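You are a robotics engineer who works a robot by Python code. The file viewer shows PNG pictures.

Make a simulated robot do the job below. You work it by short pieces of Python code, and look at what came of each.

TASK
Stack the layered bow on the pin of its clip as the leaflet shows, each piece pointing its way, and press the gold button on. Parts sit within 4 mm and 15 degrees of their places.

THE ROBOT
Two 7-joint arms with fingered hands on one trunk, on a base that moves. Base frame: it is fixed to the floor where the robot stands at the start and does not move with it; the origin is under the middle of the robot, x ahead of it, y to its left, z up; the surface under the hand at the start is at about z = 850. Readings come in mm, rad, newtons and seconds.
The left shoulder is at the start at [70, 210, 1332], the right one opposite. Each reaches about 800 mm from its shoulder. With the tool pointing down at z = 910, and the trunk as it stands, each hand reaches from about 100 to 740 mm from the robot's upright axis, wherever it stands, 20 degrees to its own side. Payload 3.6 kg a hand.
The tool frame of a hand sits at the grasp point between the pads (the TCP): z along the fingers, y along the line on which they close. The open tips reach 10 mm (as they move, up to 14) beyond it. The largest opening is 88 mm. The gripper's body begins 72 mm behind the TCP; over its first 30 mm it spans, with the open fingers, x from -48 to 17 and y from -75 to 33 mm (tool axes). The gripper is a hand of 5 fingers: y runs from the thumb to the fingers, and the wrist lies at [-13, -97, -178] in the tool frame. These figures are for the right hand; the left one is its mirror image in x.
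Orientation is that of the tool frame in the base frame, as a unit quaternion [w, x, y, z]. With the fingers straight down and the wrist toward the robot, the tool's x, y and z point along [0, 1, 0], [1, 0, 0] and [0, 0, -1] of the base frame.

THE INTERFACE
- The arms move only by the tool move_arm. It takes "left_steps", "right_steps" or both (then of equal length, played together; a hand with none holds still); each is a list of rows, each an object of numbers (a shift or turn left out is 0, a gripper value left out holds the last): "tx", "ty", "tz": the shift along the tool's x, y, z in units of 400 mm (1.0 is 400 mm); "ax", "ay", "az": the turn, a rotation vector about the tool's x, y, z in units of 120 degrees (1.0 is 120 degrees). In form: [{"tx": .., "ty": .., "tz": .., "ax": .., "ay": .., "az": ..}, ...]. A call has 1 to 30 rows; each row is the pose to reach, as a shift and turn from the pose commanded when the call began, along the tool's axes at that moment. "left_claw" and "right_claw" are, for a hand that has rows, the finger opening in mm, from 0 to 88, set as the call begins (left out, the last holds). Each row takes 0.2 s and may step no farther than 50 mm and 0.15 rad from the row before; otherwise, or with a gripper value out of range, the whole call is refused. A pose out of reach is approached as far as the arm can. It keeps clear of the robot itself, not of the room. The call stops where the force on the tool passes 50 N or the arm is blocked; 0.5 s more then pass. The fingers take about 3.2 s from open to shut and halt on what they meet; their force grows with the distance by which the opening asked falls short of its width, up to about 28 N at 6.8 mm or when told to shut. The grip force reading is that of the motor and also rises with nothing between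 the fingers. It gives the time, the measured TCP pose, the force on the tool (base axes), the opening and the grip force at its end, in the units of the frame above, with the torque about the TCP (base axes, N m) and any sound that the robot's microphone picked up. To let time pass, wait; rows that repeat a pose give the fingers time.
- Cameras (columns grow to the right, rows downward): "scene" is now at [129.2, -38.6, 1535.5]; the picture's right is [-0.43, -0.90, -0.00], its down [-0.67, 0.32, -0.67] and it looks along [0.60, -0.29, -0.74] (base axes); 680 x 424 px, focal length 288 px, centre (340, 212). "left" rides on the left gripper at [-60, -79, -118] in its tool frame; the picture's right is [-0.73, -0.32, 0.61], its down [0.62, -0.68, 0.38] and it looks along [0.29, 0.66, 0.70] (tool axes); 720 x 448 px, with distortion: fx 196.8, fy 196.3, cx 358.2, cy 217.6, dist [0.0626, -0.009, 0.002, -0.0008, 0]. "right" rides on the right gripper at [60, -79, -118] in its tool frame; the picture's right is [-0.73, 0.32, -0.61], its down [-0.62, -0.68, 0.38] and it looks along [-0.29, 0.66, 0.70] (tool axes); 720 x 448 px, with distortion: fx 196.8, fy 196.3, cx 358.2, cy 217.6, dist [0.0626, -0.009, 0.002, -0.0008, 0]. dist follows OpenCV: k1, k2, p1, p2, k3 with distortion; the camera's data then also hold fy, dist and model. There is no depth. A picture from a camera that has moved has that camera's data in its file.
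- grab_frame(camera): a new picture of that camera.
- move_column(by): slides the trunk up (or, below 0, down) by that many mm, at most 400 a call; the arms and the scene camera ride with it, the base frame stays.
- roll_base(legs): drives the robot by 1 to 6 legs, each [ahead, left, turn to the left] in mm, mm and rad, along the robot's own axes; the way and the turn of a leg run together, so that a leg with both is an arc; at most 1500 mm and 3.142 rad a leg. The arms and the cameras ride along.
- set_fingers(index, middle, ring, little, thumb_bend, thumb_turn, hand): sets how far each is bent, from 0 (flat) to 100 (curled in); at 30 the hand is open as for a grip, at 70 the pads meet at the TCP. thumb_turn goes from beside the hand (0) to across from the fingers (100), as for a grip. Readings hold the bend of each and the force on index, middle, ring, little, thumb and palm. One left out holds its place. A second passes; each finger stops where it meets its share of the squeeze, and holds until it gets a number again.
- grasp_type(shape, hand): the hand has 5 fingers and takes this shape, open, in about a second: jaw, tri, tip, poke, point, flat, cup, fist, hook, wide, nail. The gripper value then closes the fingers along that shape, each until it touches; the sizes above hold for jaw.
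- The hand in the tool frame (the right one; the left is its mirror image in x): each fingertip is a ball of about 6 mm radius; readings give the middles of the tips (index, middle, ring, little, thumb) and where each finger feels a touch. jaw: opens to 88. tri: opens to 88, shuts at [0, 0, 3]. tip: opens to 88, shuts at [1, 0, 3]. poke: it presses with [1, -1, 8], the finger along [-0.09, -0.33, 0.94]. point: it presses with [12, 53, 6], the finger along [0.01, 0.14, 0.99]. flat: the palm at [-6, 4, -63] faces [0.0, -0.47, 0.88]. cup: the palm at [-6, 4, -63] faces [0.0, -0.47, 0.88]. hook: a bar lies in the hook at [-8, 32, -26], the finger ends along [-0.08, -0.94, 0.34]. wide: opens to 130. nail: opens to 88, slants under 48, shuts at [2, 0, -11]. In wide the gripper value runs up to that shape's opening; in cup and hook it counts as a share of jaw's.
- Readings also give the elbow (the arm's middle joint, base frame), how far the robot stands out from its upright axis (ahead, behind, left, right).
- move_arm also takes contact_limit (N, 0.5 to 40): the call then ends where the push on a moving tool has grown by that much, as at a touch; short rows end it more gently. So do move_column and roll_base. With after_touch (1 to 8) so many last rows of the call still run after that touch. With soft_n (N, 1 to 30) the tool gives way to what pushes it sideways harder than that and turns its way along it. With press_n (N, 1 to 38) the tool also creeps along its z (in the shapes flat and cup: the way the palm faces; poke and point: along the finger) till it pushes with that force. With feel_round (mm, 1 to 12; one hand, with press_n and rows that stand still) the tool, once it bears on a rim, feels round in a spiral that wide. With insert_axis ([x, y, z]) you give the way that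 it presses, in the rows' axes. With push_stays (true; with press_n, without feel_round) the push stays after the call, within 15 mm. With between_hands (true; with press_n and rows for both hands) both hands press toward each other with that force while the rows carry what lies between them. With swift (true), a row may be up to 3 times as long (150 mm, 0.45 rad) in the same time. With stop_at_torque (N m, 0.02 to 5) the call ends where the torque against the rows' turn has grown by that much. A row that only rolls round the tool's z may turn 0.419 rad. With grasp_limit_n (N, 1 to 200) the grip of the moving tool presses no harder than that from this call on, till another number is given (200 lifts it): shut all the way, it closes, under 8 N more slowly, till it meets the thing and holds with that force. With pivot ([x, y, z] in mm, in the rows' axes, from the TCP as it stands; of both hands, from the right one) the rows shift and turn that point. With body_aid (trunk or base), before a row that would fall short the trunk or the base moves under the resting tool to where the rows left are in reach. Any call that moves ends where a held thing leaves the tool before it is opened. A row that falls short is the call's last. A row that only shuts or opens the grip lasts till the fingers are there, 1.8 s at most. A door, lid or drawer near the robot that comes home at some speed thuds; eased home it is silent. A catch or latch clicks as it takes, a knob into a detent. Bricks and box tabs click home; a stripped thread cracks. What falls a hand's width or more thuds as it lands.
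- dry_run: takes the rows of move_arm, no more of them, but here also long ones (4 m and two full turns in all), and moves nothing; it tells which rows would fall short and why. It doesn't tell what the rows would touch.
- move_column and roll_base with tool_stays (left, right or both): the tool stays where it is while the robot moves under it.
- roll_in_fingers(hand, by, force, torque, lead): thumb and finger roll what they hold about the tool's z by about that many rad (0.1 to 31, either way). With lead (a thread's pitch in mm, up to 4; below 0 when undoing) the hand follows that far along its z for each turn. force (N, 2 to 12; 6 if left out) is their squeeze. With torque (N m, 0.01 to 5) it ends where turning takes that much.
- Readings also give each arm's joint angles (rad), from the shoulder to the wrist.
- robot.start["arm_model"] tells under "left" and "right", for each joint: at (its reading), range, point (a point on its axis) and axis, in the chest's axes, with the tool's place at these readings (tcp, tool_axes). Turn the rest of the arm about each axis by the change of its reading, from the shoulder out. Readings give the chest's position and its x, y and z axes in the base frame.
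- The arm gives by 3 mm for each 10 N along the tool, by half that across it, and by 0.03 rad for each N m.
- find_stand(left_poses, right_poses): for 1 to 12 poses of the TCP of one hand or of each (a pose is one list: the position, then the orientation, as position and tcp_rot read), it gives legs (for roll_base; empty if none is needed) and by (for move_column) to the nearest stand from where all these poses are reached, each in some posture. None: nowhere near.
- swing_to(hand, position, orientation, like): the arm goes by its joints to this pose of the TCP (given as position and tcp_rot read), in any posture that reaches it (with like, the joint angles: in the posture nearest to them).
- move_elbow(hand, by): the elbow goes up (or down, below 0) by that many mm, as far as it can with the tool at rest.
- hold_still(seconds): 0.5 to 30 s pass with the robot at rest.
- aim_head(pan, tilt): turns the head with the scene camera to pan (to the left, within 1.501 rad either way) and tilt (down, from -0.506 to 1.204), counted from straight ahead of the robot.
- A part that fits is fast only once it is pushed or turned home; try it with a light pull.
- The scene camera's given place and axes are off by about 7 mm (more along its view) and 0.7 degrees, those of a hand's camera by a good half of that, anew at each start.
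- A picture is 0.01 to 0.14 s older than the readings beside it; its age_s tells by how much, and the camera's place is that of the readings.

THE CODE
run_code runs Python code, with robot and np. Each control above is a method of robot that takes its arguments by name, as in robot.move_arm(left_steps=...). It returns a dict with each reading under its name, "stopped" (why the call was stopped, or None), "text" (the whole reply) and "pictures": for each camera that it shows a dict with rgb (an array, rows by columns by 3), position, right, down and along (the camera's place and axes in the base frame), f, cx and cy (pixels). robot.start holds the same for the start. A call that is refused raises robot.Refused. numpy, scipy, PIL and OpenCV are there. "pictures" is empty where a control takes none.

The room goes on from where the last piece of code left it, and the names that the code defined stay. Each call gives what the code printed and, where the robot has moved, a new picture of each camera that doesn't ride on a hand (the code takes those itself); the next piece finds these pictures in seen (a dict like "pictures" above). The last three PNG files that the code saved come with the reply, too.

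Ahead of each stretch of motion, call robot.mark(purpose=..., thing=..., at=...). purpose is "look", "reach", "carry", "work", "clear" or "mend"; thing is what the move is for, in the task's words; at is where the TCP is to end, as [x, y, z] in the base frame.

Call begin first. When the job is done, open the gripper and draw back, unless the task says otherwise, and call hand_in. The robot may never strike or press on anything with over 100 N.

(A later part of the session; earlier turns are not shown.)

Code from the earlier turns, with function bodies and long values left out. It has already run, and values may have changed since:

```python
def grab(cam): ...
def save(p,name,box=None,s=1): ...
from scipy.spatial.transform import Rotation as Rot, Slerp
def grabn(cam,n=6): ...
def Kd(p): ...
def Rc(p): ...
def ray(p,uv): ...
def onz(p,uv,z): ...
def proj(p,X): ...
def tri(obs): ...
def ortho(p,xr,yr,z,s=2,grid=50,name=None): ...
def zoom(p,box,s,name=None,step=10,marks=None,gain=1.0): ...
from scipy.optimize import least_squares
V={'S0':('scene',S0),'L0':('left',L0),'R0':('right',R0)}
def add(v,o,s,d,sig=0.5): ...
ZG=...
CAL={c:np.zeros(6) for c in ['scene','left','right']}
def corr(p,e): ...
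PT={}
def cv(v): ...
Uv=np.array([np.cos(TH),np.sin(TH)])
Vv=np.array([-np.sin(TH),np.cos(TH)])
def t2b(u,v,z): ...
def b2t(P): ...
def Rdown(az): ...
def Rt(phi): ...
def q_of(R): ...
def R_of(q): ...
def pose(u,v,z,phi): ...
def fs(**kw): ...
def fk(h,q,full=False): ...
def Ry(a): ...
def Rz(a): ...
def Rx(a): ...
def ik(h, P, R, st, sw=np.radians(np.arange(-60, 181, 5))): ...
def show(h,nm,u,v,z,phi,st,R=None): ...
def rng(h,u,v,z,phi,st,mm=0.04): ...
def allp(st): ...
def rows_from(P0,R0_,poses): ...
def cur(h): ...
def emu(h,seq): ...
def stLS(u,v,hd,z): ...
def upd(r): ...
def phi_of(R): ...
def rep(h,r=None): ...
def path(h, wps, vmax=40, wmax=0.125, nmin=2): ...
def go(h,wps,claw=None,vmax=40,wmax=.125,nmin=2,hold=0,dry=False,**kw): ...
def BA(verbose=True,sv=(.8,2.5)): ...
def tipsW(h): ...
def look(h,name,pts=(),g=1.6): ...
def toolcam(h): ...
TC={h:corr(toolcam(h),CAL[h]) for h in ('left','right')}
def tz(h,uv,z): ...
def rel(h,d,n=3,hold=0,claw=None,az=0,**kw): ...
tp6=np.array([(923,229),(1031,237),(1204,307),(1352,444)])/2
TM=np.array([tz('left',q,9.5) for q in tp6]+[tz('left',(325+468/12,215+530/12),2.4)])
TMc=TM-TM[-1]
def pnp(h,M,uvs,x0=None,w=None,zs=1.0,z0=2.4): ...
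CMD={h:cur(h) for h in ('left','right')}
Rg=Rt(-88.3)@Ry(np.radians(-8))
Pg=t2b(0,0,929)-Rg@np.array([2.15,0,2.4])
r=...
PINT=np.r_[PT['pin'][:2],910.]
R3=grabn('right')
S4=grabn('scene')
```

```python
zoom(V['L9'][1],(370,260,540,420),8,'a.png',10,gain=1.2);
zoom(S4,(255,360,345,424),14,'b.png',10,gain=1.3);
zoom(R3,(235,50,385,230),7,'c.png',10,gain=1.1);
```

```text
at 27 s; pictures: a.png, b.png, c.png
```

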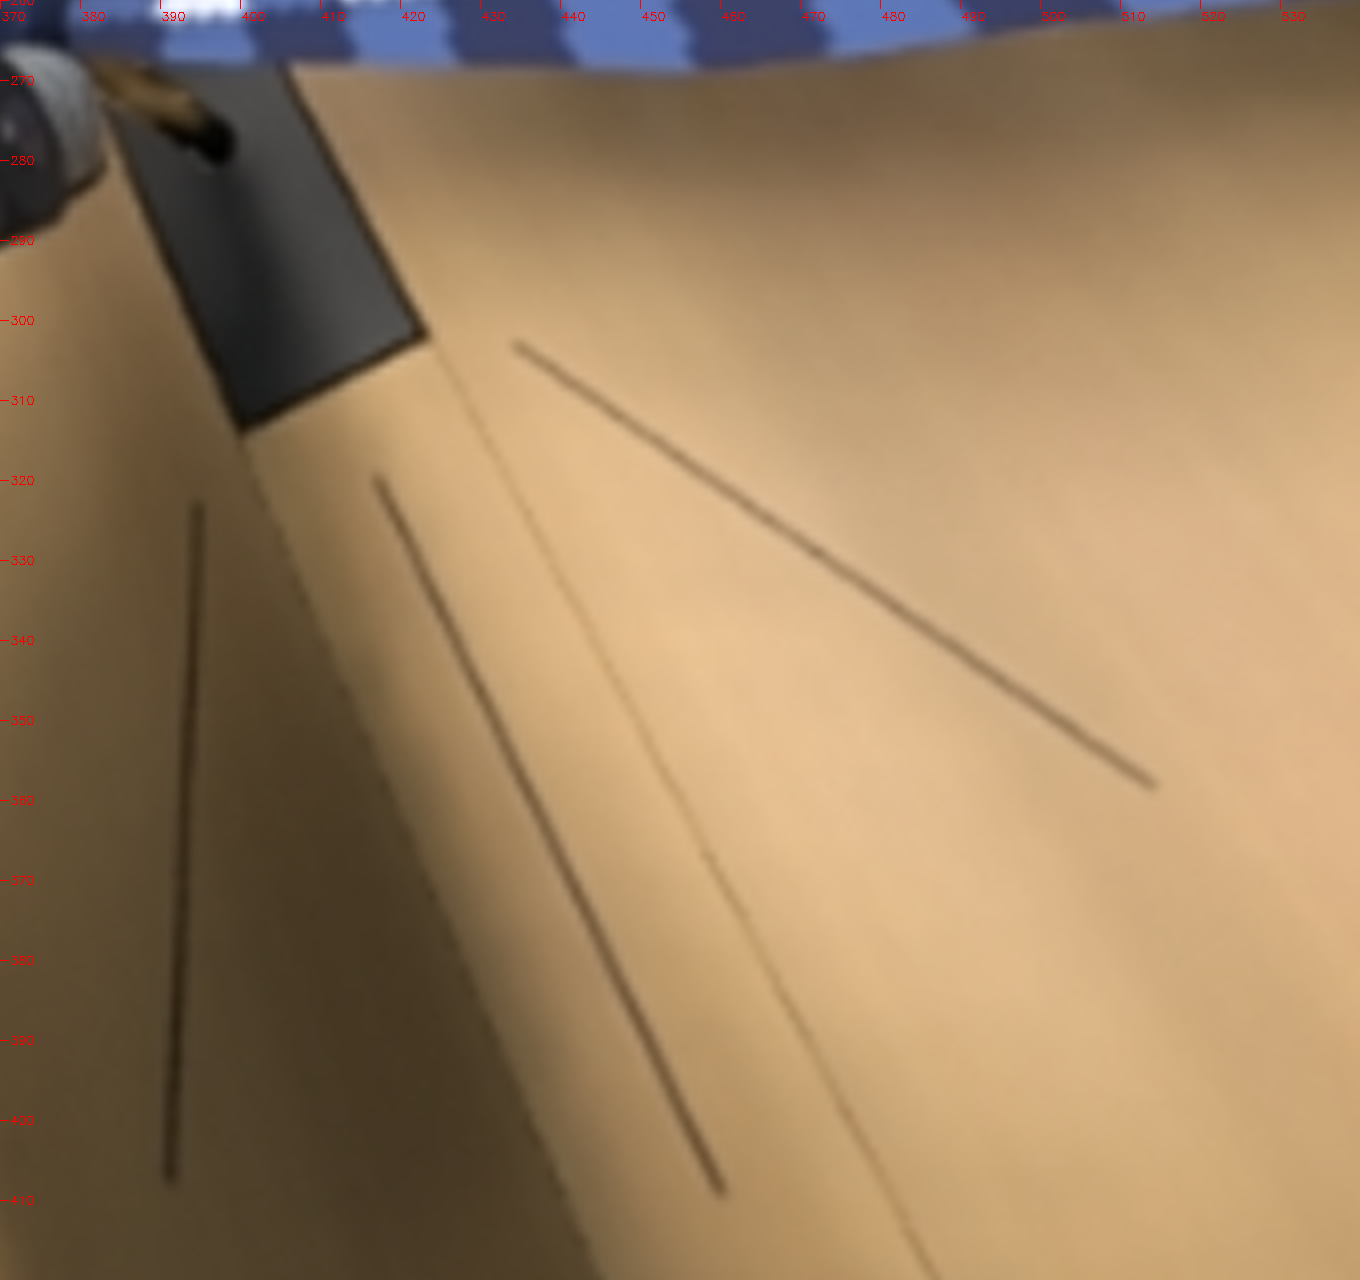

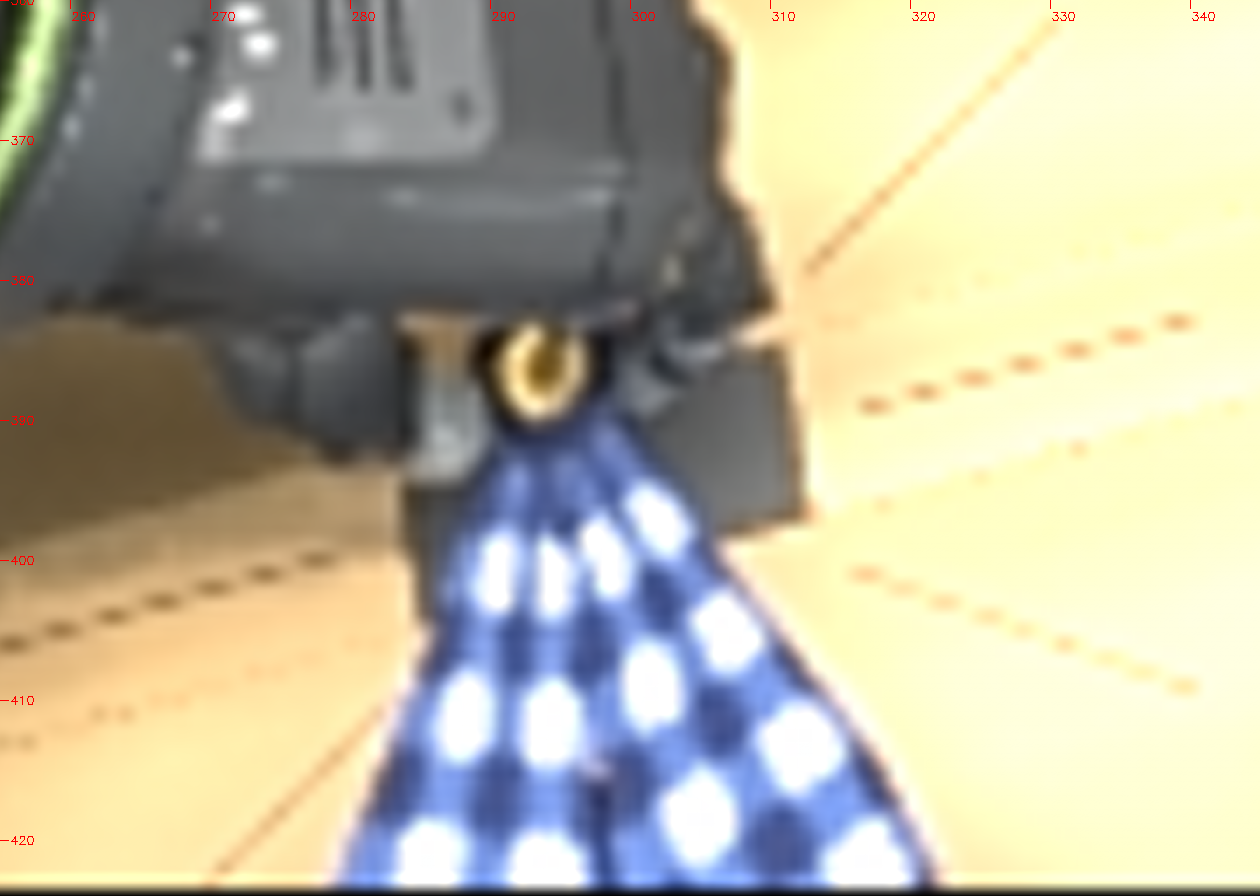

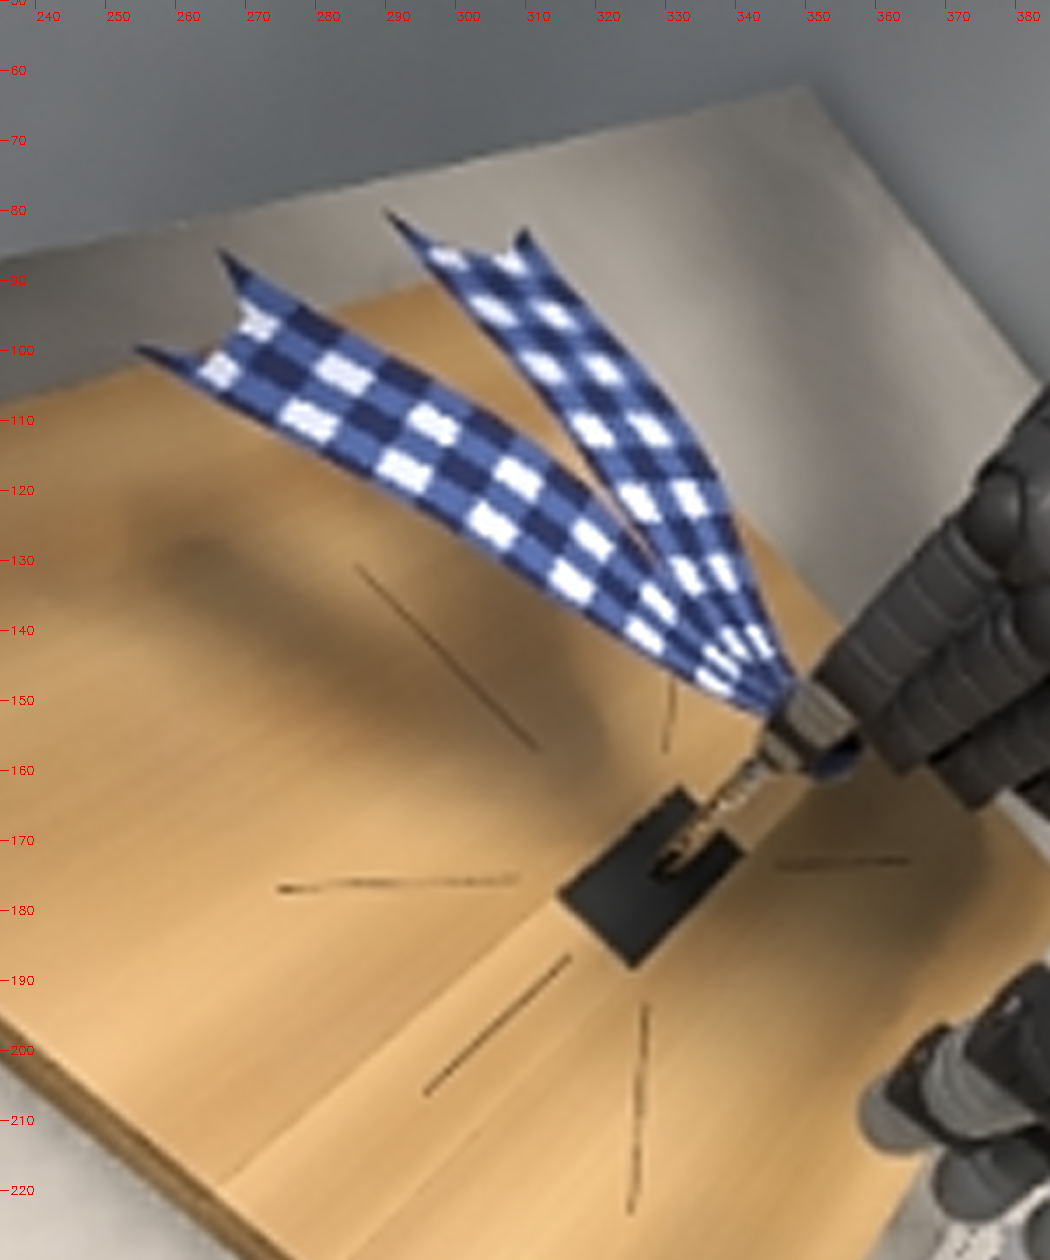

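```python
PIN=t2b(0.1,0.25,0)[:2];ZB=862.5
BM={}
for a in (0,30,150,180,210,270,330):
    for k,rr in (('i',39.9),('o',95.1)): BM[k+str(a)]=t2b(rr*np.sin(np.radians(a)),-rr*np.cos(np.radians(a)),ZB)
for k,(u,v) in dict(cFL=(12.25,30.3),cFR=(12.25,-30.3),cNL=(-12.25,30.3),cNR=(-12.25,-30.3),bFL=(99.6,139.6),bFR=(99.6,-139.6),bNL=(-149.7,139.6),bNR=(-149.7,-139.6),pb=(0,0)).items(): BM[k]=t2b(u,v,ZB)
for k in ('hA','hB','hY','lBL','lTL'): BM[k]=PT[k]-[0,0,.6]
def O(o,s,**d): return {k:np.array([o[0]+a/s,o[1]+b/s]) for k,(a,b) in d.items()}
def resect(v,ob,sp=3,sr=4):
    c0=corr(V[v][1],CAL[V[v][0]]);X=np.array([BM[k] for k in ob]);U=np.array(list(ob.values()))
    s=least_squares(lambda e:np.r_[((proj(corr(c0,e),X)-U)/.35).ravel(),e[:3]/sp,e[3:]/sr],np.zeros(6),loss='soft_l1',f_scale=2)
    c=corr(c0,s.x);print(v,'shift',s.x,'res',{k:tuple(float(t) for t in e.round(1)) for k,e in zip(ob,proj(c,X)-U)});return c
cL=resect('L9',{**O((370,260),8,cFL=(240,440),cNL=(432,338),i150=(199,503),o150=(170,1186),i180=(377,477),o180=(723,1197),i210=(514,343),o210=(1156,787)),**O((325,215),12,o30=(180,290)),**O((0,0),2,hY=(738,263))})
cS=resect('S4',{**O((255,360),14,cNR=(808,519),cFR=(786,340),i30=(805,274),i0=(857,408),i180=(343,555),i330=(850,572))})
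cR=resect('R3',O((235,50),7,cNL=(682,785),cFL=(748,853),cNR=(554,893),cFR=(633,972),o270=(356,564),i270=(540,751),i210=(665,753),i150=(777,866),o150=(912,860),o330=(275,890),i330=(521,879),i0=(572,954),o0=(423,1097),i30=(647,1002),o30=(631,1216)))
hl=np.array([325+448/12,215+533/12]);hs=np.array([255+541/14,360+370/14])
X,e=tri([(cL,hl),(cS,hs)]);print('hub',b2t(X),e)
print('scene only',b2t(onz(cS,hs,930)),'left only',b2t(onz(cL,hl,930)))
d=np.linalg.norm(tz('left',hl,2.3)-TC['left']['position']);print('left by depth',b2t(cL['position']+d*ray(cL,hl)),d,np.linalg.norm(X-cL['position']))
tl=np.array([(927,274),(1023,295),(1166,371),(1283,492)])/2;tr=np.array([(132,346),(219,246),(383,206),(526,226)])/7+[235,50]
TT=np.array([b2t(tri([(cL,a),(cR,b)])[0]) for a,b in zip(tl,tr)]);print(TT,TT.mean(0))
x=pnp('left',TMc,np.vstack([tl,hl]),w=[1,1,1,1,3])
```

```text
L9 shift [-0.15  3.45 -0.53  5.02  0.6   0.87] res {'cFL': (0.0, -0.5), 'cNL': (-0.3, -0.0), 'i150': (0.0, 0.4), 'o150': (0.2, 0.1), 'i180': (0.1, 0.2), 'o180': (0.0, 0.0), 'i210': (0.0, 0.2), 'o210': (-0.2, -0.3), 'o30': (-0.1, 0.2), 'hY': (0.4, -0.6)}
S4 shift [ 0.2   0.68  0.14 -0.79  0.24 -0.04] res {'cNR': (0.3, -0.1), 'cFR': (-0.1, -0.0), 'i30': (-0.2, 0.3), 'i0': (0.2, 0.2), 'i180': (-0.0, -0.1), 'i330': (-0.1, -0.3)}
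R3 shift [-0.16  1.08  1.88 -1.5  -1.24 -0.84] res {'cNL': (-0.1, -0.3), 'cFL': (0.1, 0.0), 'cNR': (0.1, 0.3), 'cFR': (-0.0, -0.0), 'o270': (-0.3, 0.0), 'i270': (-0.4, -0.2), 'i210': (0.4, 0.1), 'i150': (-0.1, 0.2), 'o150': (-0.0, 0.0), 'o330': (0.2, -0.1), 'i330': (-0.3, 0.0), 'i0': (0.0, 0.1), 'o0': (0.1, -0.3), 'i30': (0.1, 0.4), 'o30': (-0.1, -0.2)}
hub [  3.28   1.14 929.32] [array([ 0.1, -0. ]), array([-0., -0.])]
scene only [  3.09   1.06 930.  ] left only [  3.08   1.54 930.  ]
left by depth [  3.6    0.71 928.59] 155.2055698372231 154.29939293328928
[[-118.32  -58.41  915.82]
 [-130.71  -22.78  915.43]
 [-130.98   25.19  915.71]
 [-119.13   60.98  916.77]] [-124.78    1.25  915.94]
pos [ 1.88 -0.02  2.27] rot deg [ 0.18 10.12  0.4 ] res [-0.1  0.3 -0.1 -0.2  0.1 -0.3 -0.1  0.3  0.1 -0.  -0.1]
at 27 s; pictures: none, as the robot has not moved
```

```python
def shift(h,du,dv,dz,Rn=None,piv=(0,0,2.4),n=3,hold=0,claw=None,ease=True,**kw):
    P,R=CMD[h];piv=np.array(piv,float);Rn=R if Rn is None else Rn
    d=np.r_[du*Uv+dv*Vv,dz];f=(1-np.cos(np.pi*np.arange(1,n+1)/n))/2 if ease else np.arange(1,n+1)/n
    sl=Slerp([0,1],Rot.from_matrix(np.array([R,Rn])));ps=[]
    for t in f:
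        Ri=sl(min(t,1)).as_matrix();ps.append((P+R@piv+d*t-Ri@piv,Ri))
    ps+=[ps[-1]]*hold
    if claw is not None: kw[h+'_claw']=claw
    z0=cur(h)[0][2]
    r=upd(robot.move_arm(**{h+'_steps':rows_from(P,R,ps)},**kw));Pn,Rn=ps[-1]
    if r['stopped'] or 'press_n' in kw: Pn=Pn.copy();Pn[2]=cur(h)[0][2]
    CMD[h]=(Pn,Rn);rep(h,r);return r
r=shift('left',-3.5,-1.1,-8,CMD['left'][1]@Ry(np.radians(-2.8)),piv=(1.9,0,2.3))
c=look('left','L10');S5=grabn('scene');V['S5']=('scene',S5)
zoom(S5,(255,360,345,424),14,'c.png',10,gain=1.3,marks=[proj(cS,t2b(0,0,921.3))]);
zoom(V['L10'][1],(370,260,540,420),8,'a.png',10,gain=1.2);
```

```text
left stop: None | t 27.8 P [ 436.  -209.9  922.5] tab [ -3.91  -1.56 922.5 ] phi -88.3 z-axis [-189.   35. -981.] F [-0.1, -0.2, -0.2] w 17.1 gf 4.5 ff [3.9, 0.0, 0.2, 0.0, 4.0, 0.0]
   elbow [-168.  307. 1117.] q [0.3, 0.499, -1.049, 1.876, 1.072, -1.211, -0.737] chest [176.1, -213.0, 1382.9] 
   tips [[-0.3, 13.3, 3.2], [7.2, -1.9, -48.0], [20.7, -3.3, -53.5], [31.5, -4.4, -58.1], [-2.0, -16.0, 1.7]]
   >> left_touch: [[1.7, 8.9, 3.2], -, -, -, [1.4, -10.9, 2.1]]
   >> left joints allow a turn about the tool's z of: [3.142, -1.745]
at 28 s; pictures: scene, b.png, c.png, a.png
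```

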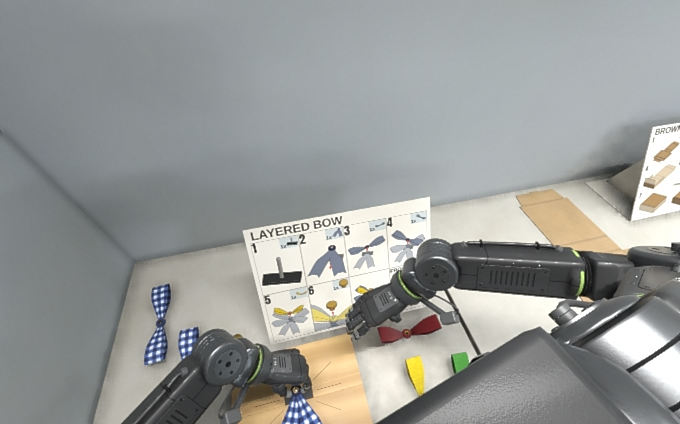

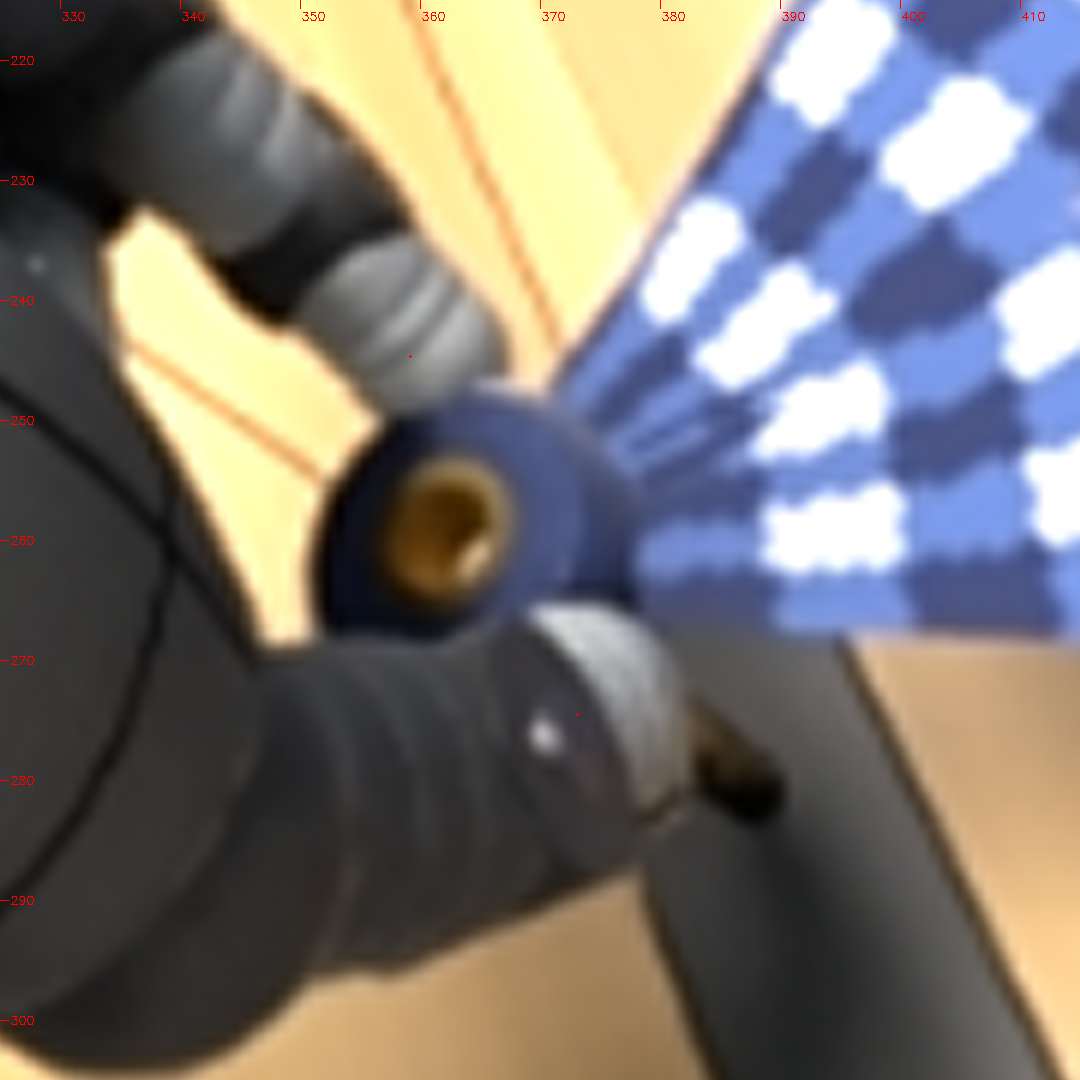

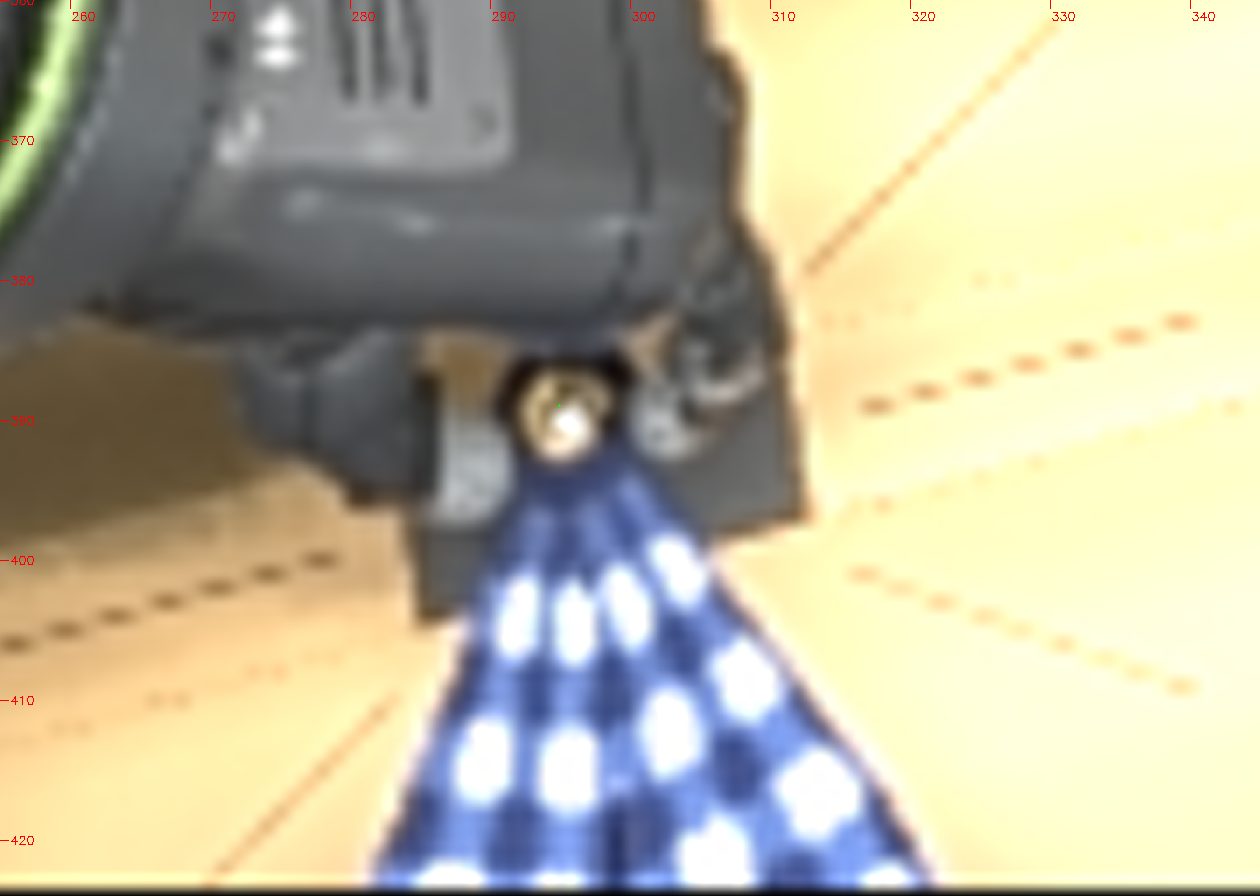

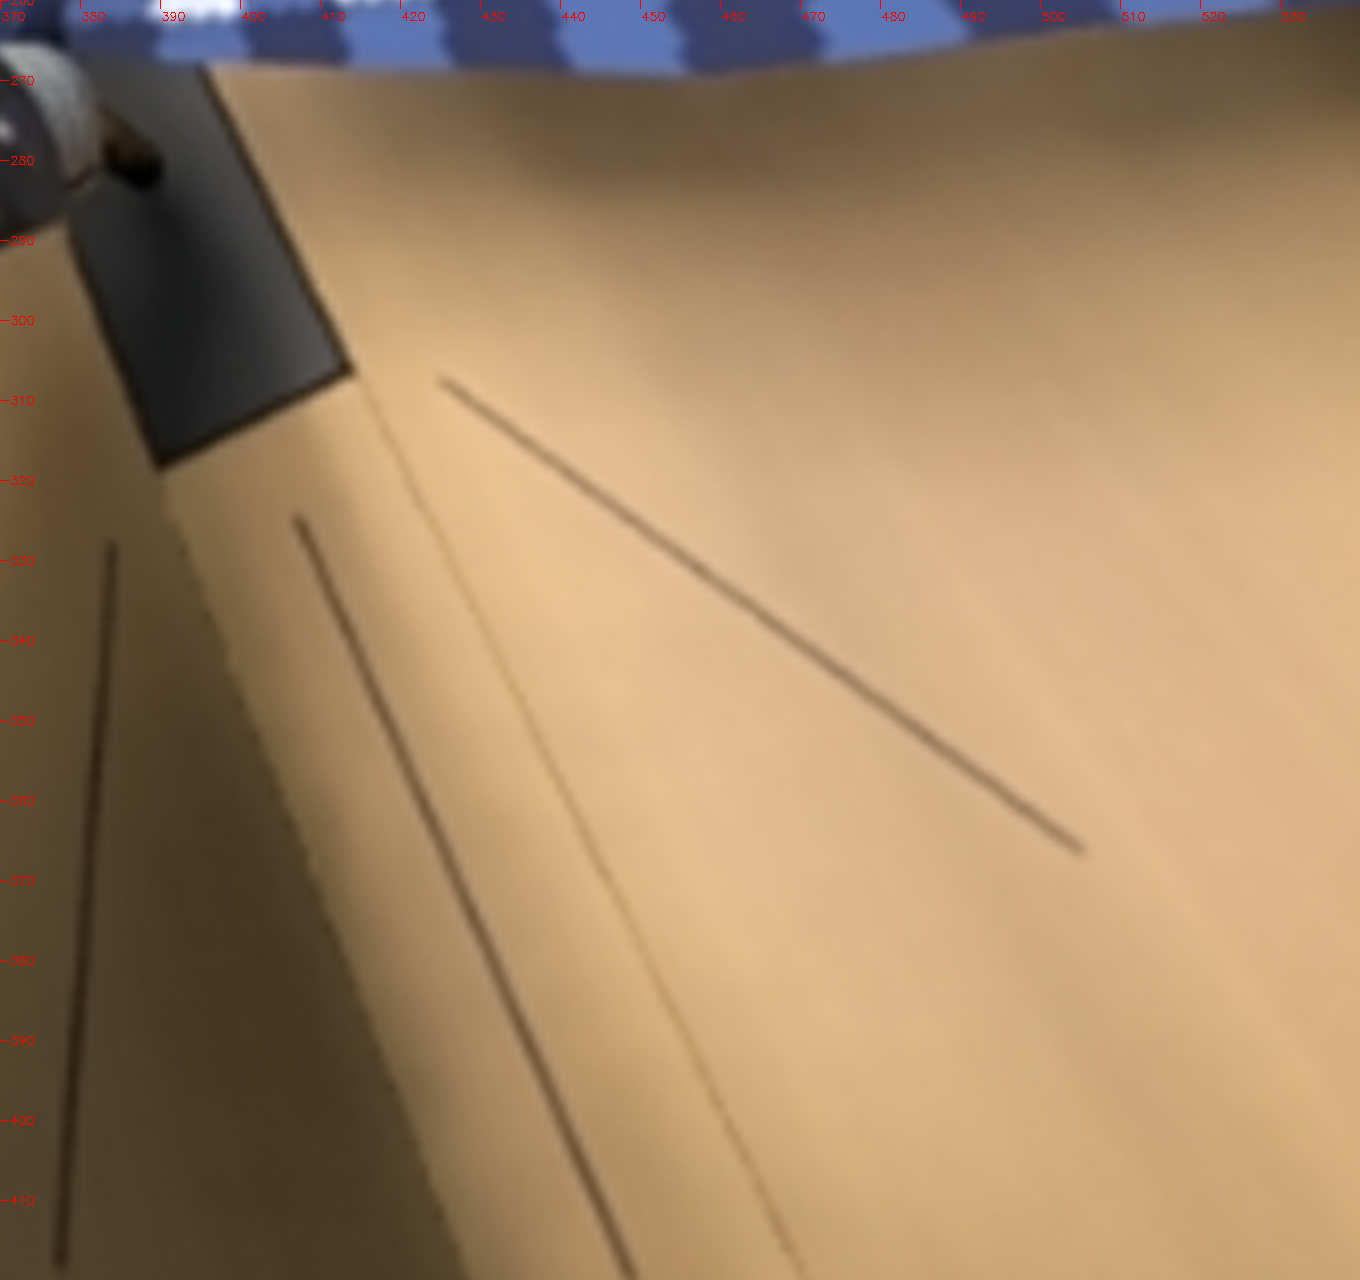

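```python
cL=resect('L10',{**O((370,260),8,cFL=(159,476),cNL=(357,374),i150=(113,541),o150=(60,1270),i180=(297,514),i210=(440,378),o210=(1085,852))})
hl=np.array([325+446/12,215+530/12]);hs=np.array([255+563/14,360+412/14])
X,e=tri([(cL,hl),(cS,hs)]);print('hub',b2t(X),e)
print('left by depth',b2t(cL['position']+154.5*ray(cL,hl)))
```

```text
L10 shift [-1.03  1.4   1.24 -0.72 -0.97  0.49] res {'cFL': (-0.1, -0.7), 'cNL': (-0.1, -0.3), 'i150': (0.1, 0.3), 'o150': (-0.1, 0.0), 'i180': (0.1, 0.4), 'i210': (0.2, 0.3), 'o210': (-0.1, -0.1)}
hub [ -1.08  -0.47 920.75] [array([-0.2,  0.1]), array([0. , 0.1])]
left by depth [ -1.05  -0.84 920.13]
at 28 s; pictures: none, as the robot has not moved
```

```python
def down(h,du,dv,dzs,**kw):
    P,R=CMD[h];ps=[(P+np.r_[du*Uv+dv*Vv,-z],R) for z in dzs];z0=cur(h)[0][2]
    r=upd(robot.move_arm(**{h+'_steps':rows_from(P,R,ps)},**kw));Pn=ps[-1][0].copy()
    if r['stopped'] or 'press_n' in kw: Pn[2]=cur(h)[0][2]
    CMD[h]=(Pn,R);rep(h,r);return r
r=down('left',1.0,.5,[.5,1.5,3,5,7,10,14,19,24,29,34,39,43,46,48],contact_limit=2.5)
c=look('left','L11');R4=grabn('right');zoom(R4,(235,80,385,230),7,'c.png',10,gain=1.1);
```

```text
left stop: None | t 31.4 P [ 435.9 -210.3  876.9] tab [ -3.93  -1.98 876.9 ] phi -88.2 z-axis [-187.   35. -982.] F [1.7, -0.6, 0.8] w 16.0 gf 4.9 ff [2.9, 0.1, 0.1, 0.0, 3.4, 0.0]
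   elbow [-169.  294. 1111.] q [0.272, 0.464, -1.073, 1.719, 1.07, -1.119, -0.855] chest [176.4, -212.9, 1382.9] 
   tips [[-0.3, 12.3, 2.9], [7.3, -2.8, -47.2], [20.7, -3.3, -53.5], [31.5, -4.4, -58.1], [-1.4, -16.5, 3.2]]
   >> left_touch: [[1.0, 9.9, 3.6], -, -, -, [0.3, -11.4, 2.3]]
   >> left joints allow a turn about the tool's z of: [2.443, -2.094]
at 31 s; pictures: scene, a.png, b.png, c.png
```

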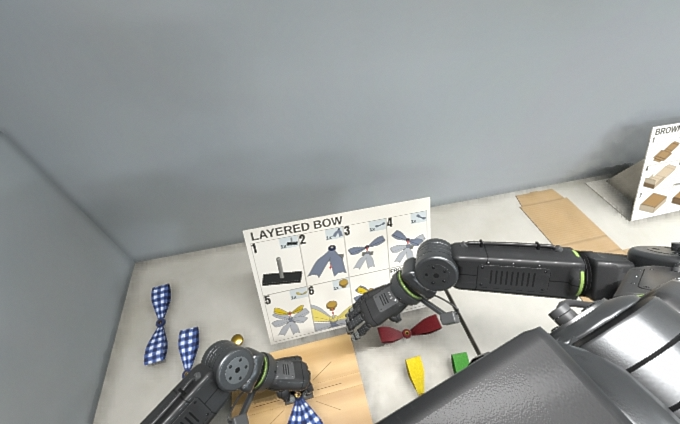

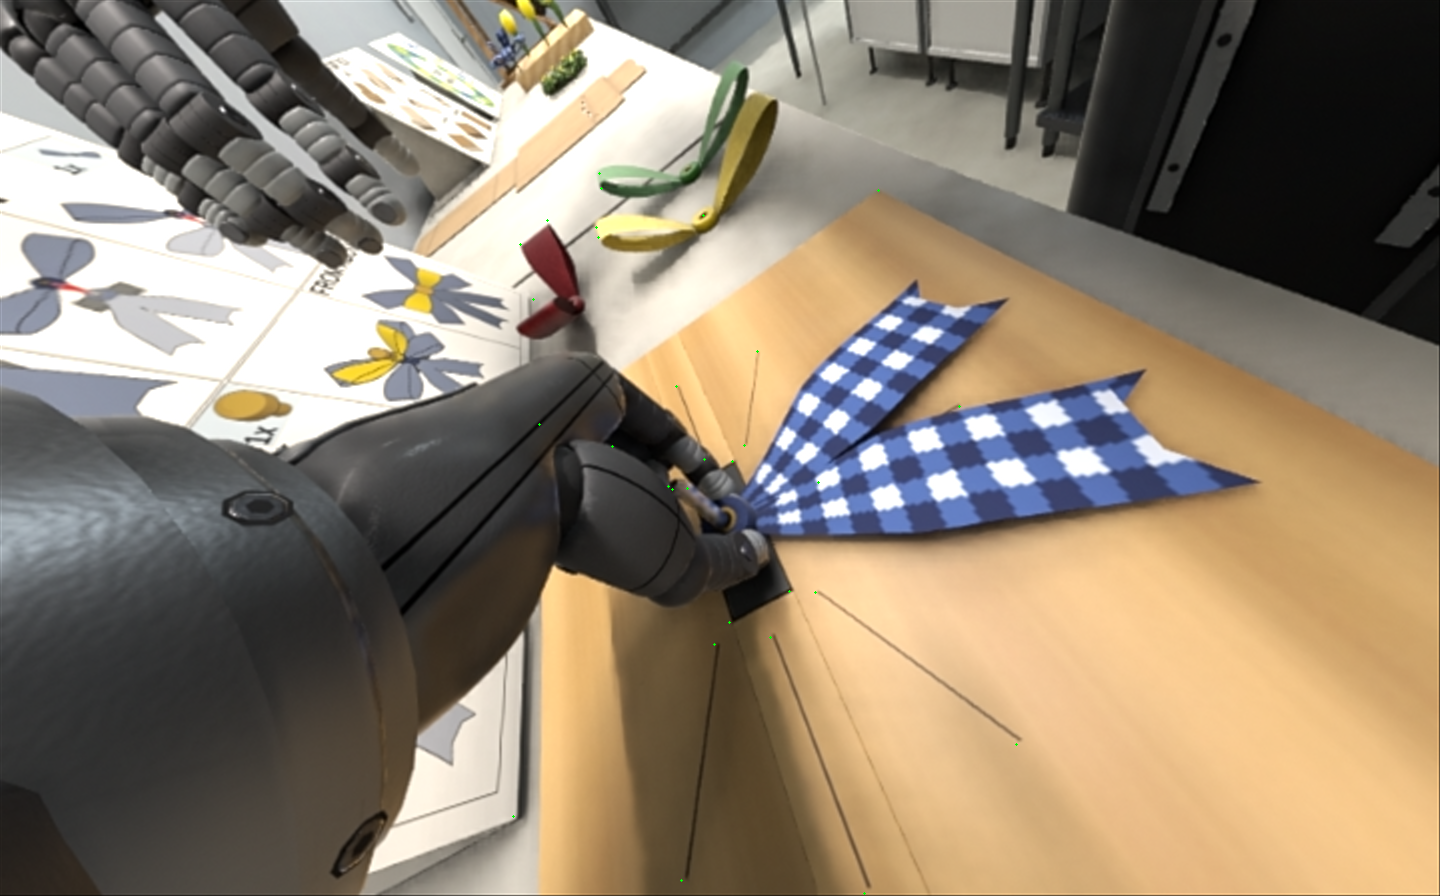

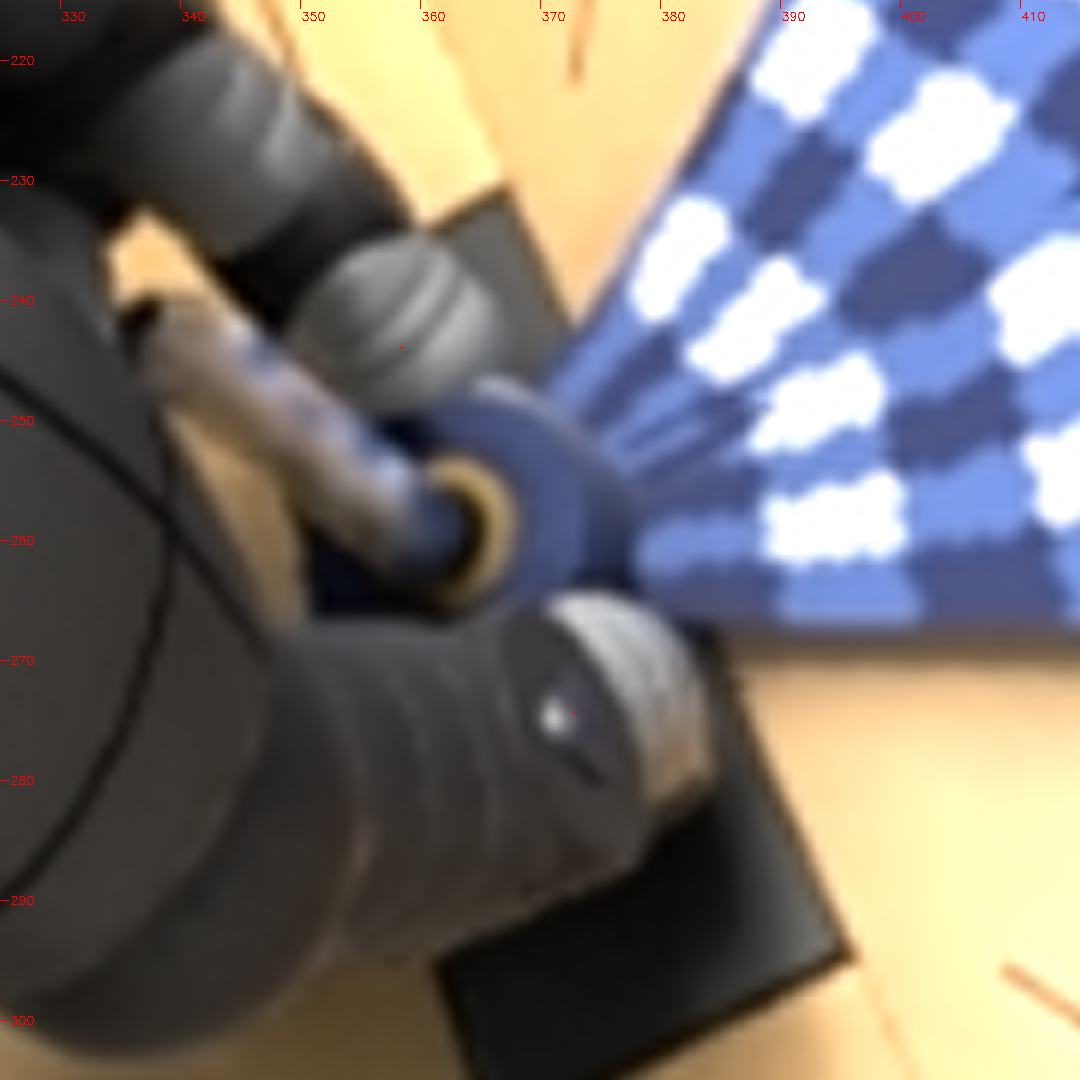

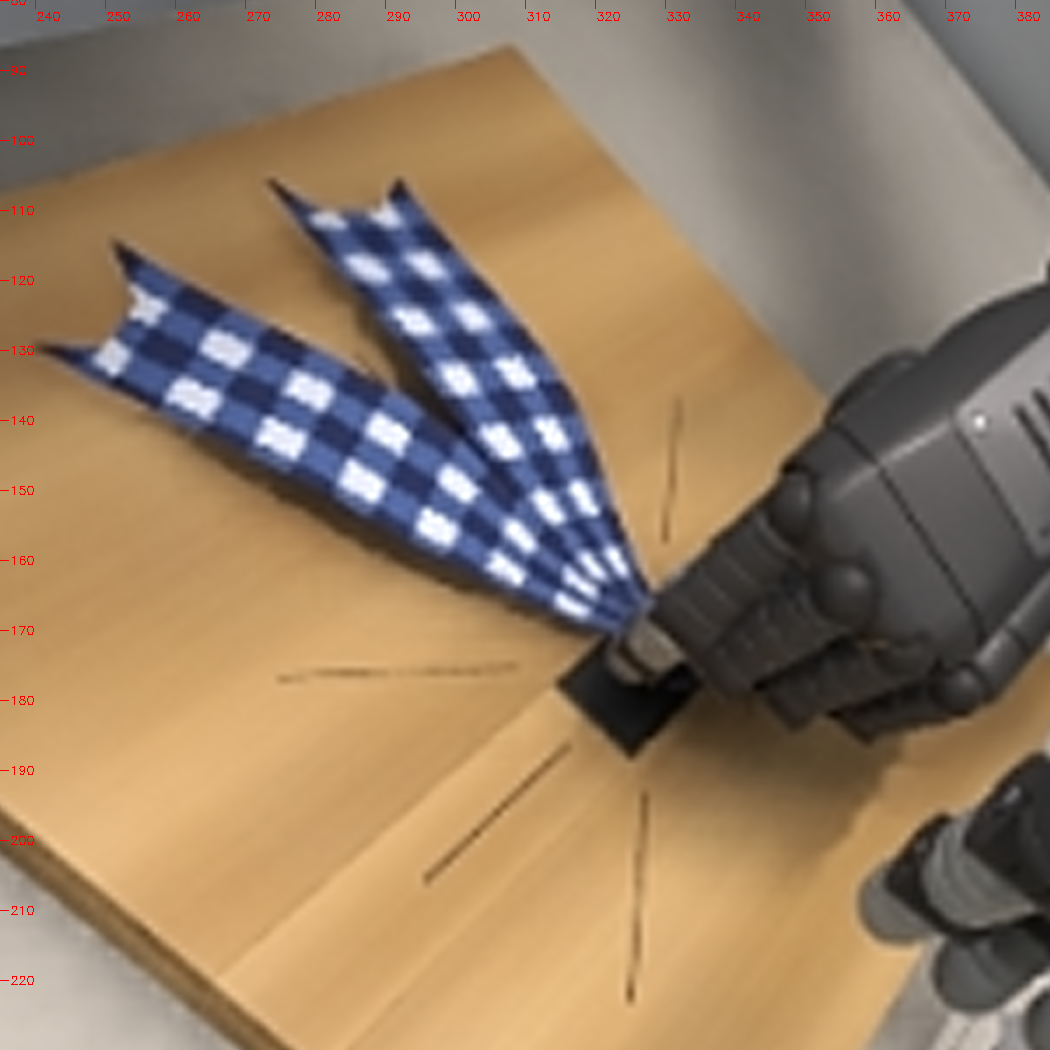

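```python
r=down('left',.5,0,[1,2,3],contact_limit=2.5)
robot.mark(purpose='clear',thing='tails piece of the bow',at=[float(t) for t in t2b(0,5,935)])
r=shift('left',0,0,0,n=1,hold=1,claw=36)
r=shift('left',0,0,58,n=5)
c=look('left','L12');R4=grabn('right');zoom(R4,(235,80,385,230),7,'c.png',10,gain=1.1);
```

```text
left stop: stopped in row 3 (left hand): the force on the tool changed by as much as was asked; the commanded pose now lies on the row's line, as far along as the tool got | t 32.7 P [ 437.6 -208.6  872.8] tab [ -2.61   0.04 872.8 ] phi -88.2 z-axis [-187.   35. -982.] F [0.0, 0.3, 2.0] w 17.2 gf 6.8 ff [6.1, 0.0, 0.1, 0.0, 4.9, 0.1]
   elbow [-170.  293. 1112.] q [0.274, 0.461, -1.073, 1.703, 1.075, -1.115, -0.866] chest [175.8, -212.9, 1382.9] 
   tips [[0.0, 12.6, 2.5], [7.0, -2.1, -49.0], [20.9, -4.8, -54.4], [31.0, -5.3, -58.9], [-1.4, -15.3, 2.3]]
   >> left_touch: [[1.6, 11.1, 3.8], -, -, -, [0.3, -12.2, 1.3]]
   >> left joints allow a turn about the tool's z of: [2.443, -2.094]
   >> stopped in row 3 (left hand): the force on the tool changed by as much as was asked; the commanded pose now lies on the row's line, as far along as the tool got
left stop: None | t 34.6 P [ 437.7 -209.7  873.7] tab [ -2.29  -1.02 873.7 ] phi -88.2 z-axis [-187.   35. -982.] F [-0.2, -0.4, 2.1] w 33.4 gf 0.1 ff [1.1, 0.0, 0.0, 0.0, 1.0, 0.1]
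   elbow [-170.  291. 1109.] q [0.274, 0.461, -1.073, 1.703, 1.075, -1.115, -0.866] chest [176.0, -213.0, 1382.9] 
   tips [[-1.3, 21.5, 3.1], [6.5, -3.1, -42.1], [21.0, -5.5, -48.3], [30.8, -7.1, -53.7], [-0.2, -20.3, 1.6]]
   >> left_mean force: [0.05, 0.18, 1.72]
   >> left_touch: [[3.7, 22.1, 8.6], -, -, -, [3.6, -21.6, 9.0]]
   >> right_mean force: [-0.11, -0.02, 0.01]
   >> left joints allow a turn about the tool's z of: [2.443, -2.094]
left stop: None | t 36.3 P [ 434.8 -209.8  931.3] tab [ -5.11  -1.71 931.3 ] phi -88.3 z-axis [-185.   36. -982.] F [0.2, -0.3, 1.1] w 36.6 gf 0.1 ff [0.1, 0.1, 0.0, 0.1, 0.0, 0.0]
   elbow [-158.  315. 1128.] q [0.356, 0.531, -1.11, 1.908, 1.094, -1.178, -0.686] chest [176.2, -212.9, 1383.0] 
   tips [[-0.5, 24.2, 2.9], [7.1, -2.8, -39.7], [20.9, -5.8, -47.3], [30.4, -7.1, -52.0], [0.4, -25.8, 1.9]]
   >> left joints allow a turn about the tool's z of: [3.142, -1.745]
at 36 s; pictures: scene, a.png, b.png, c.png
```

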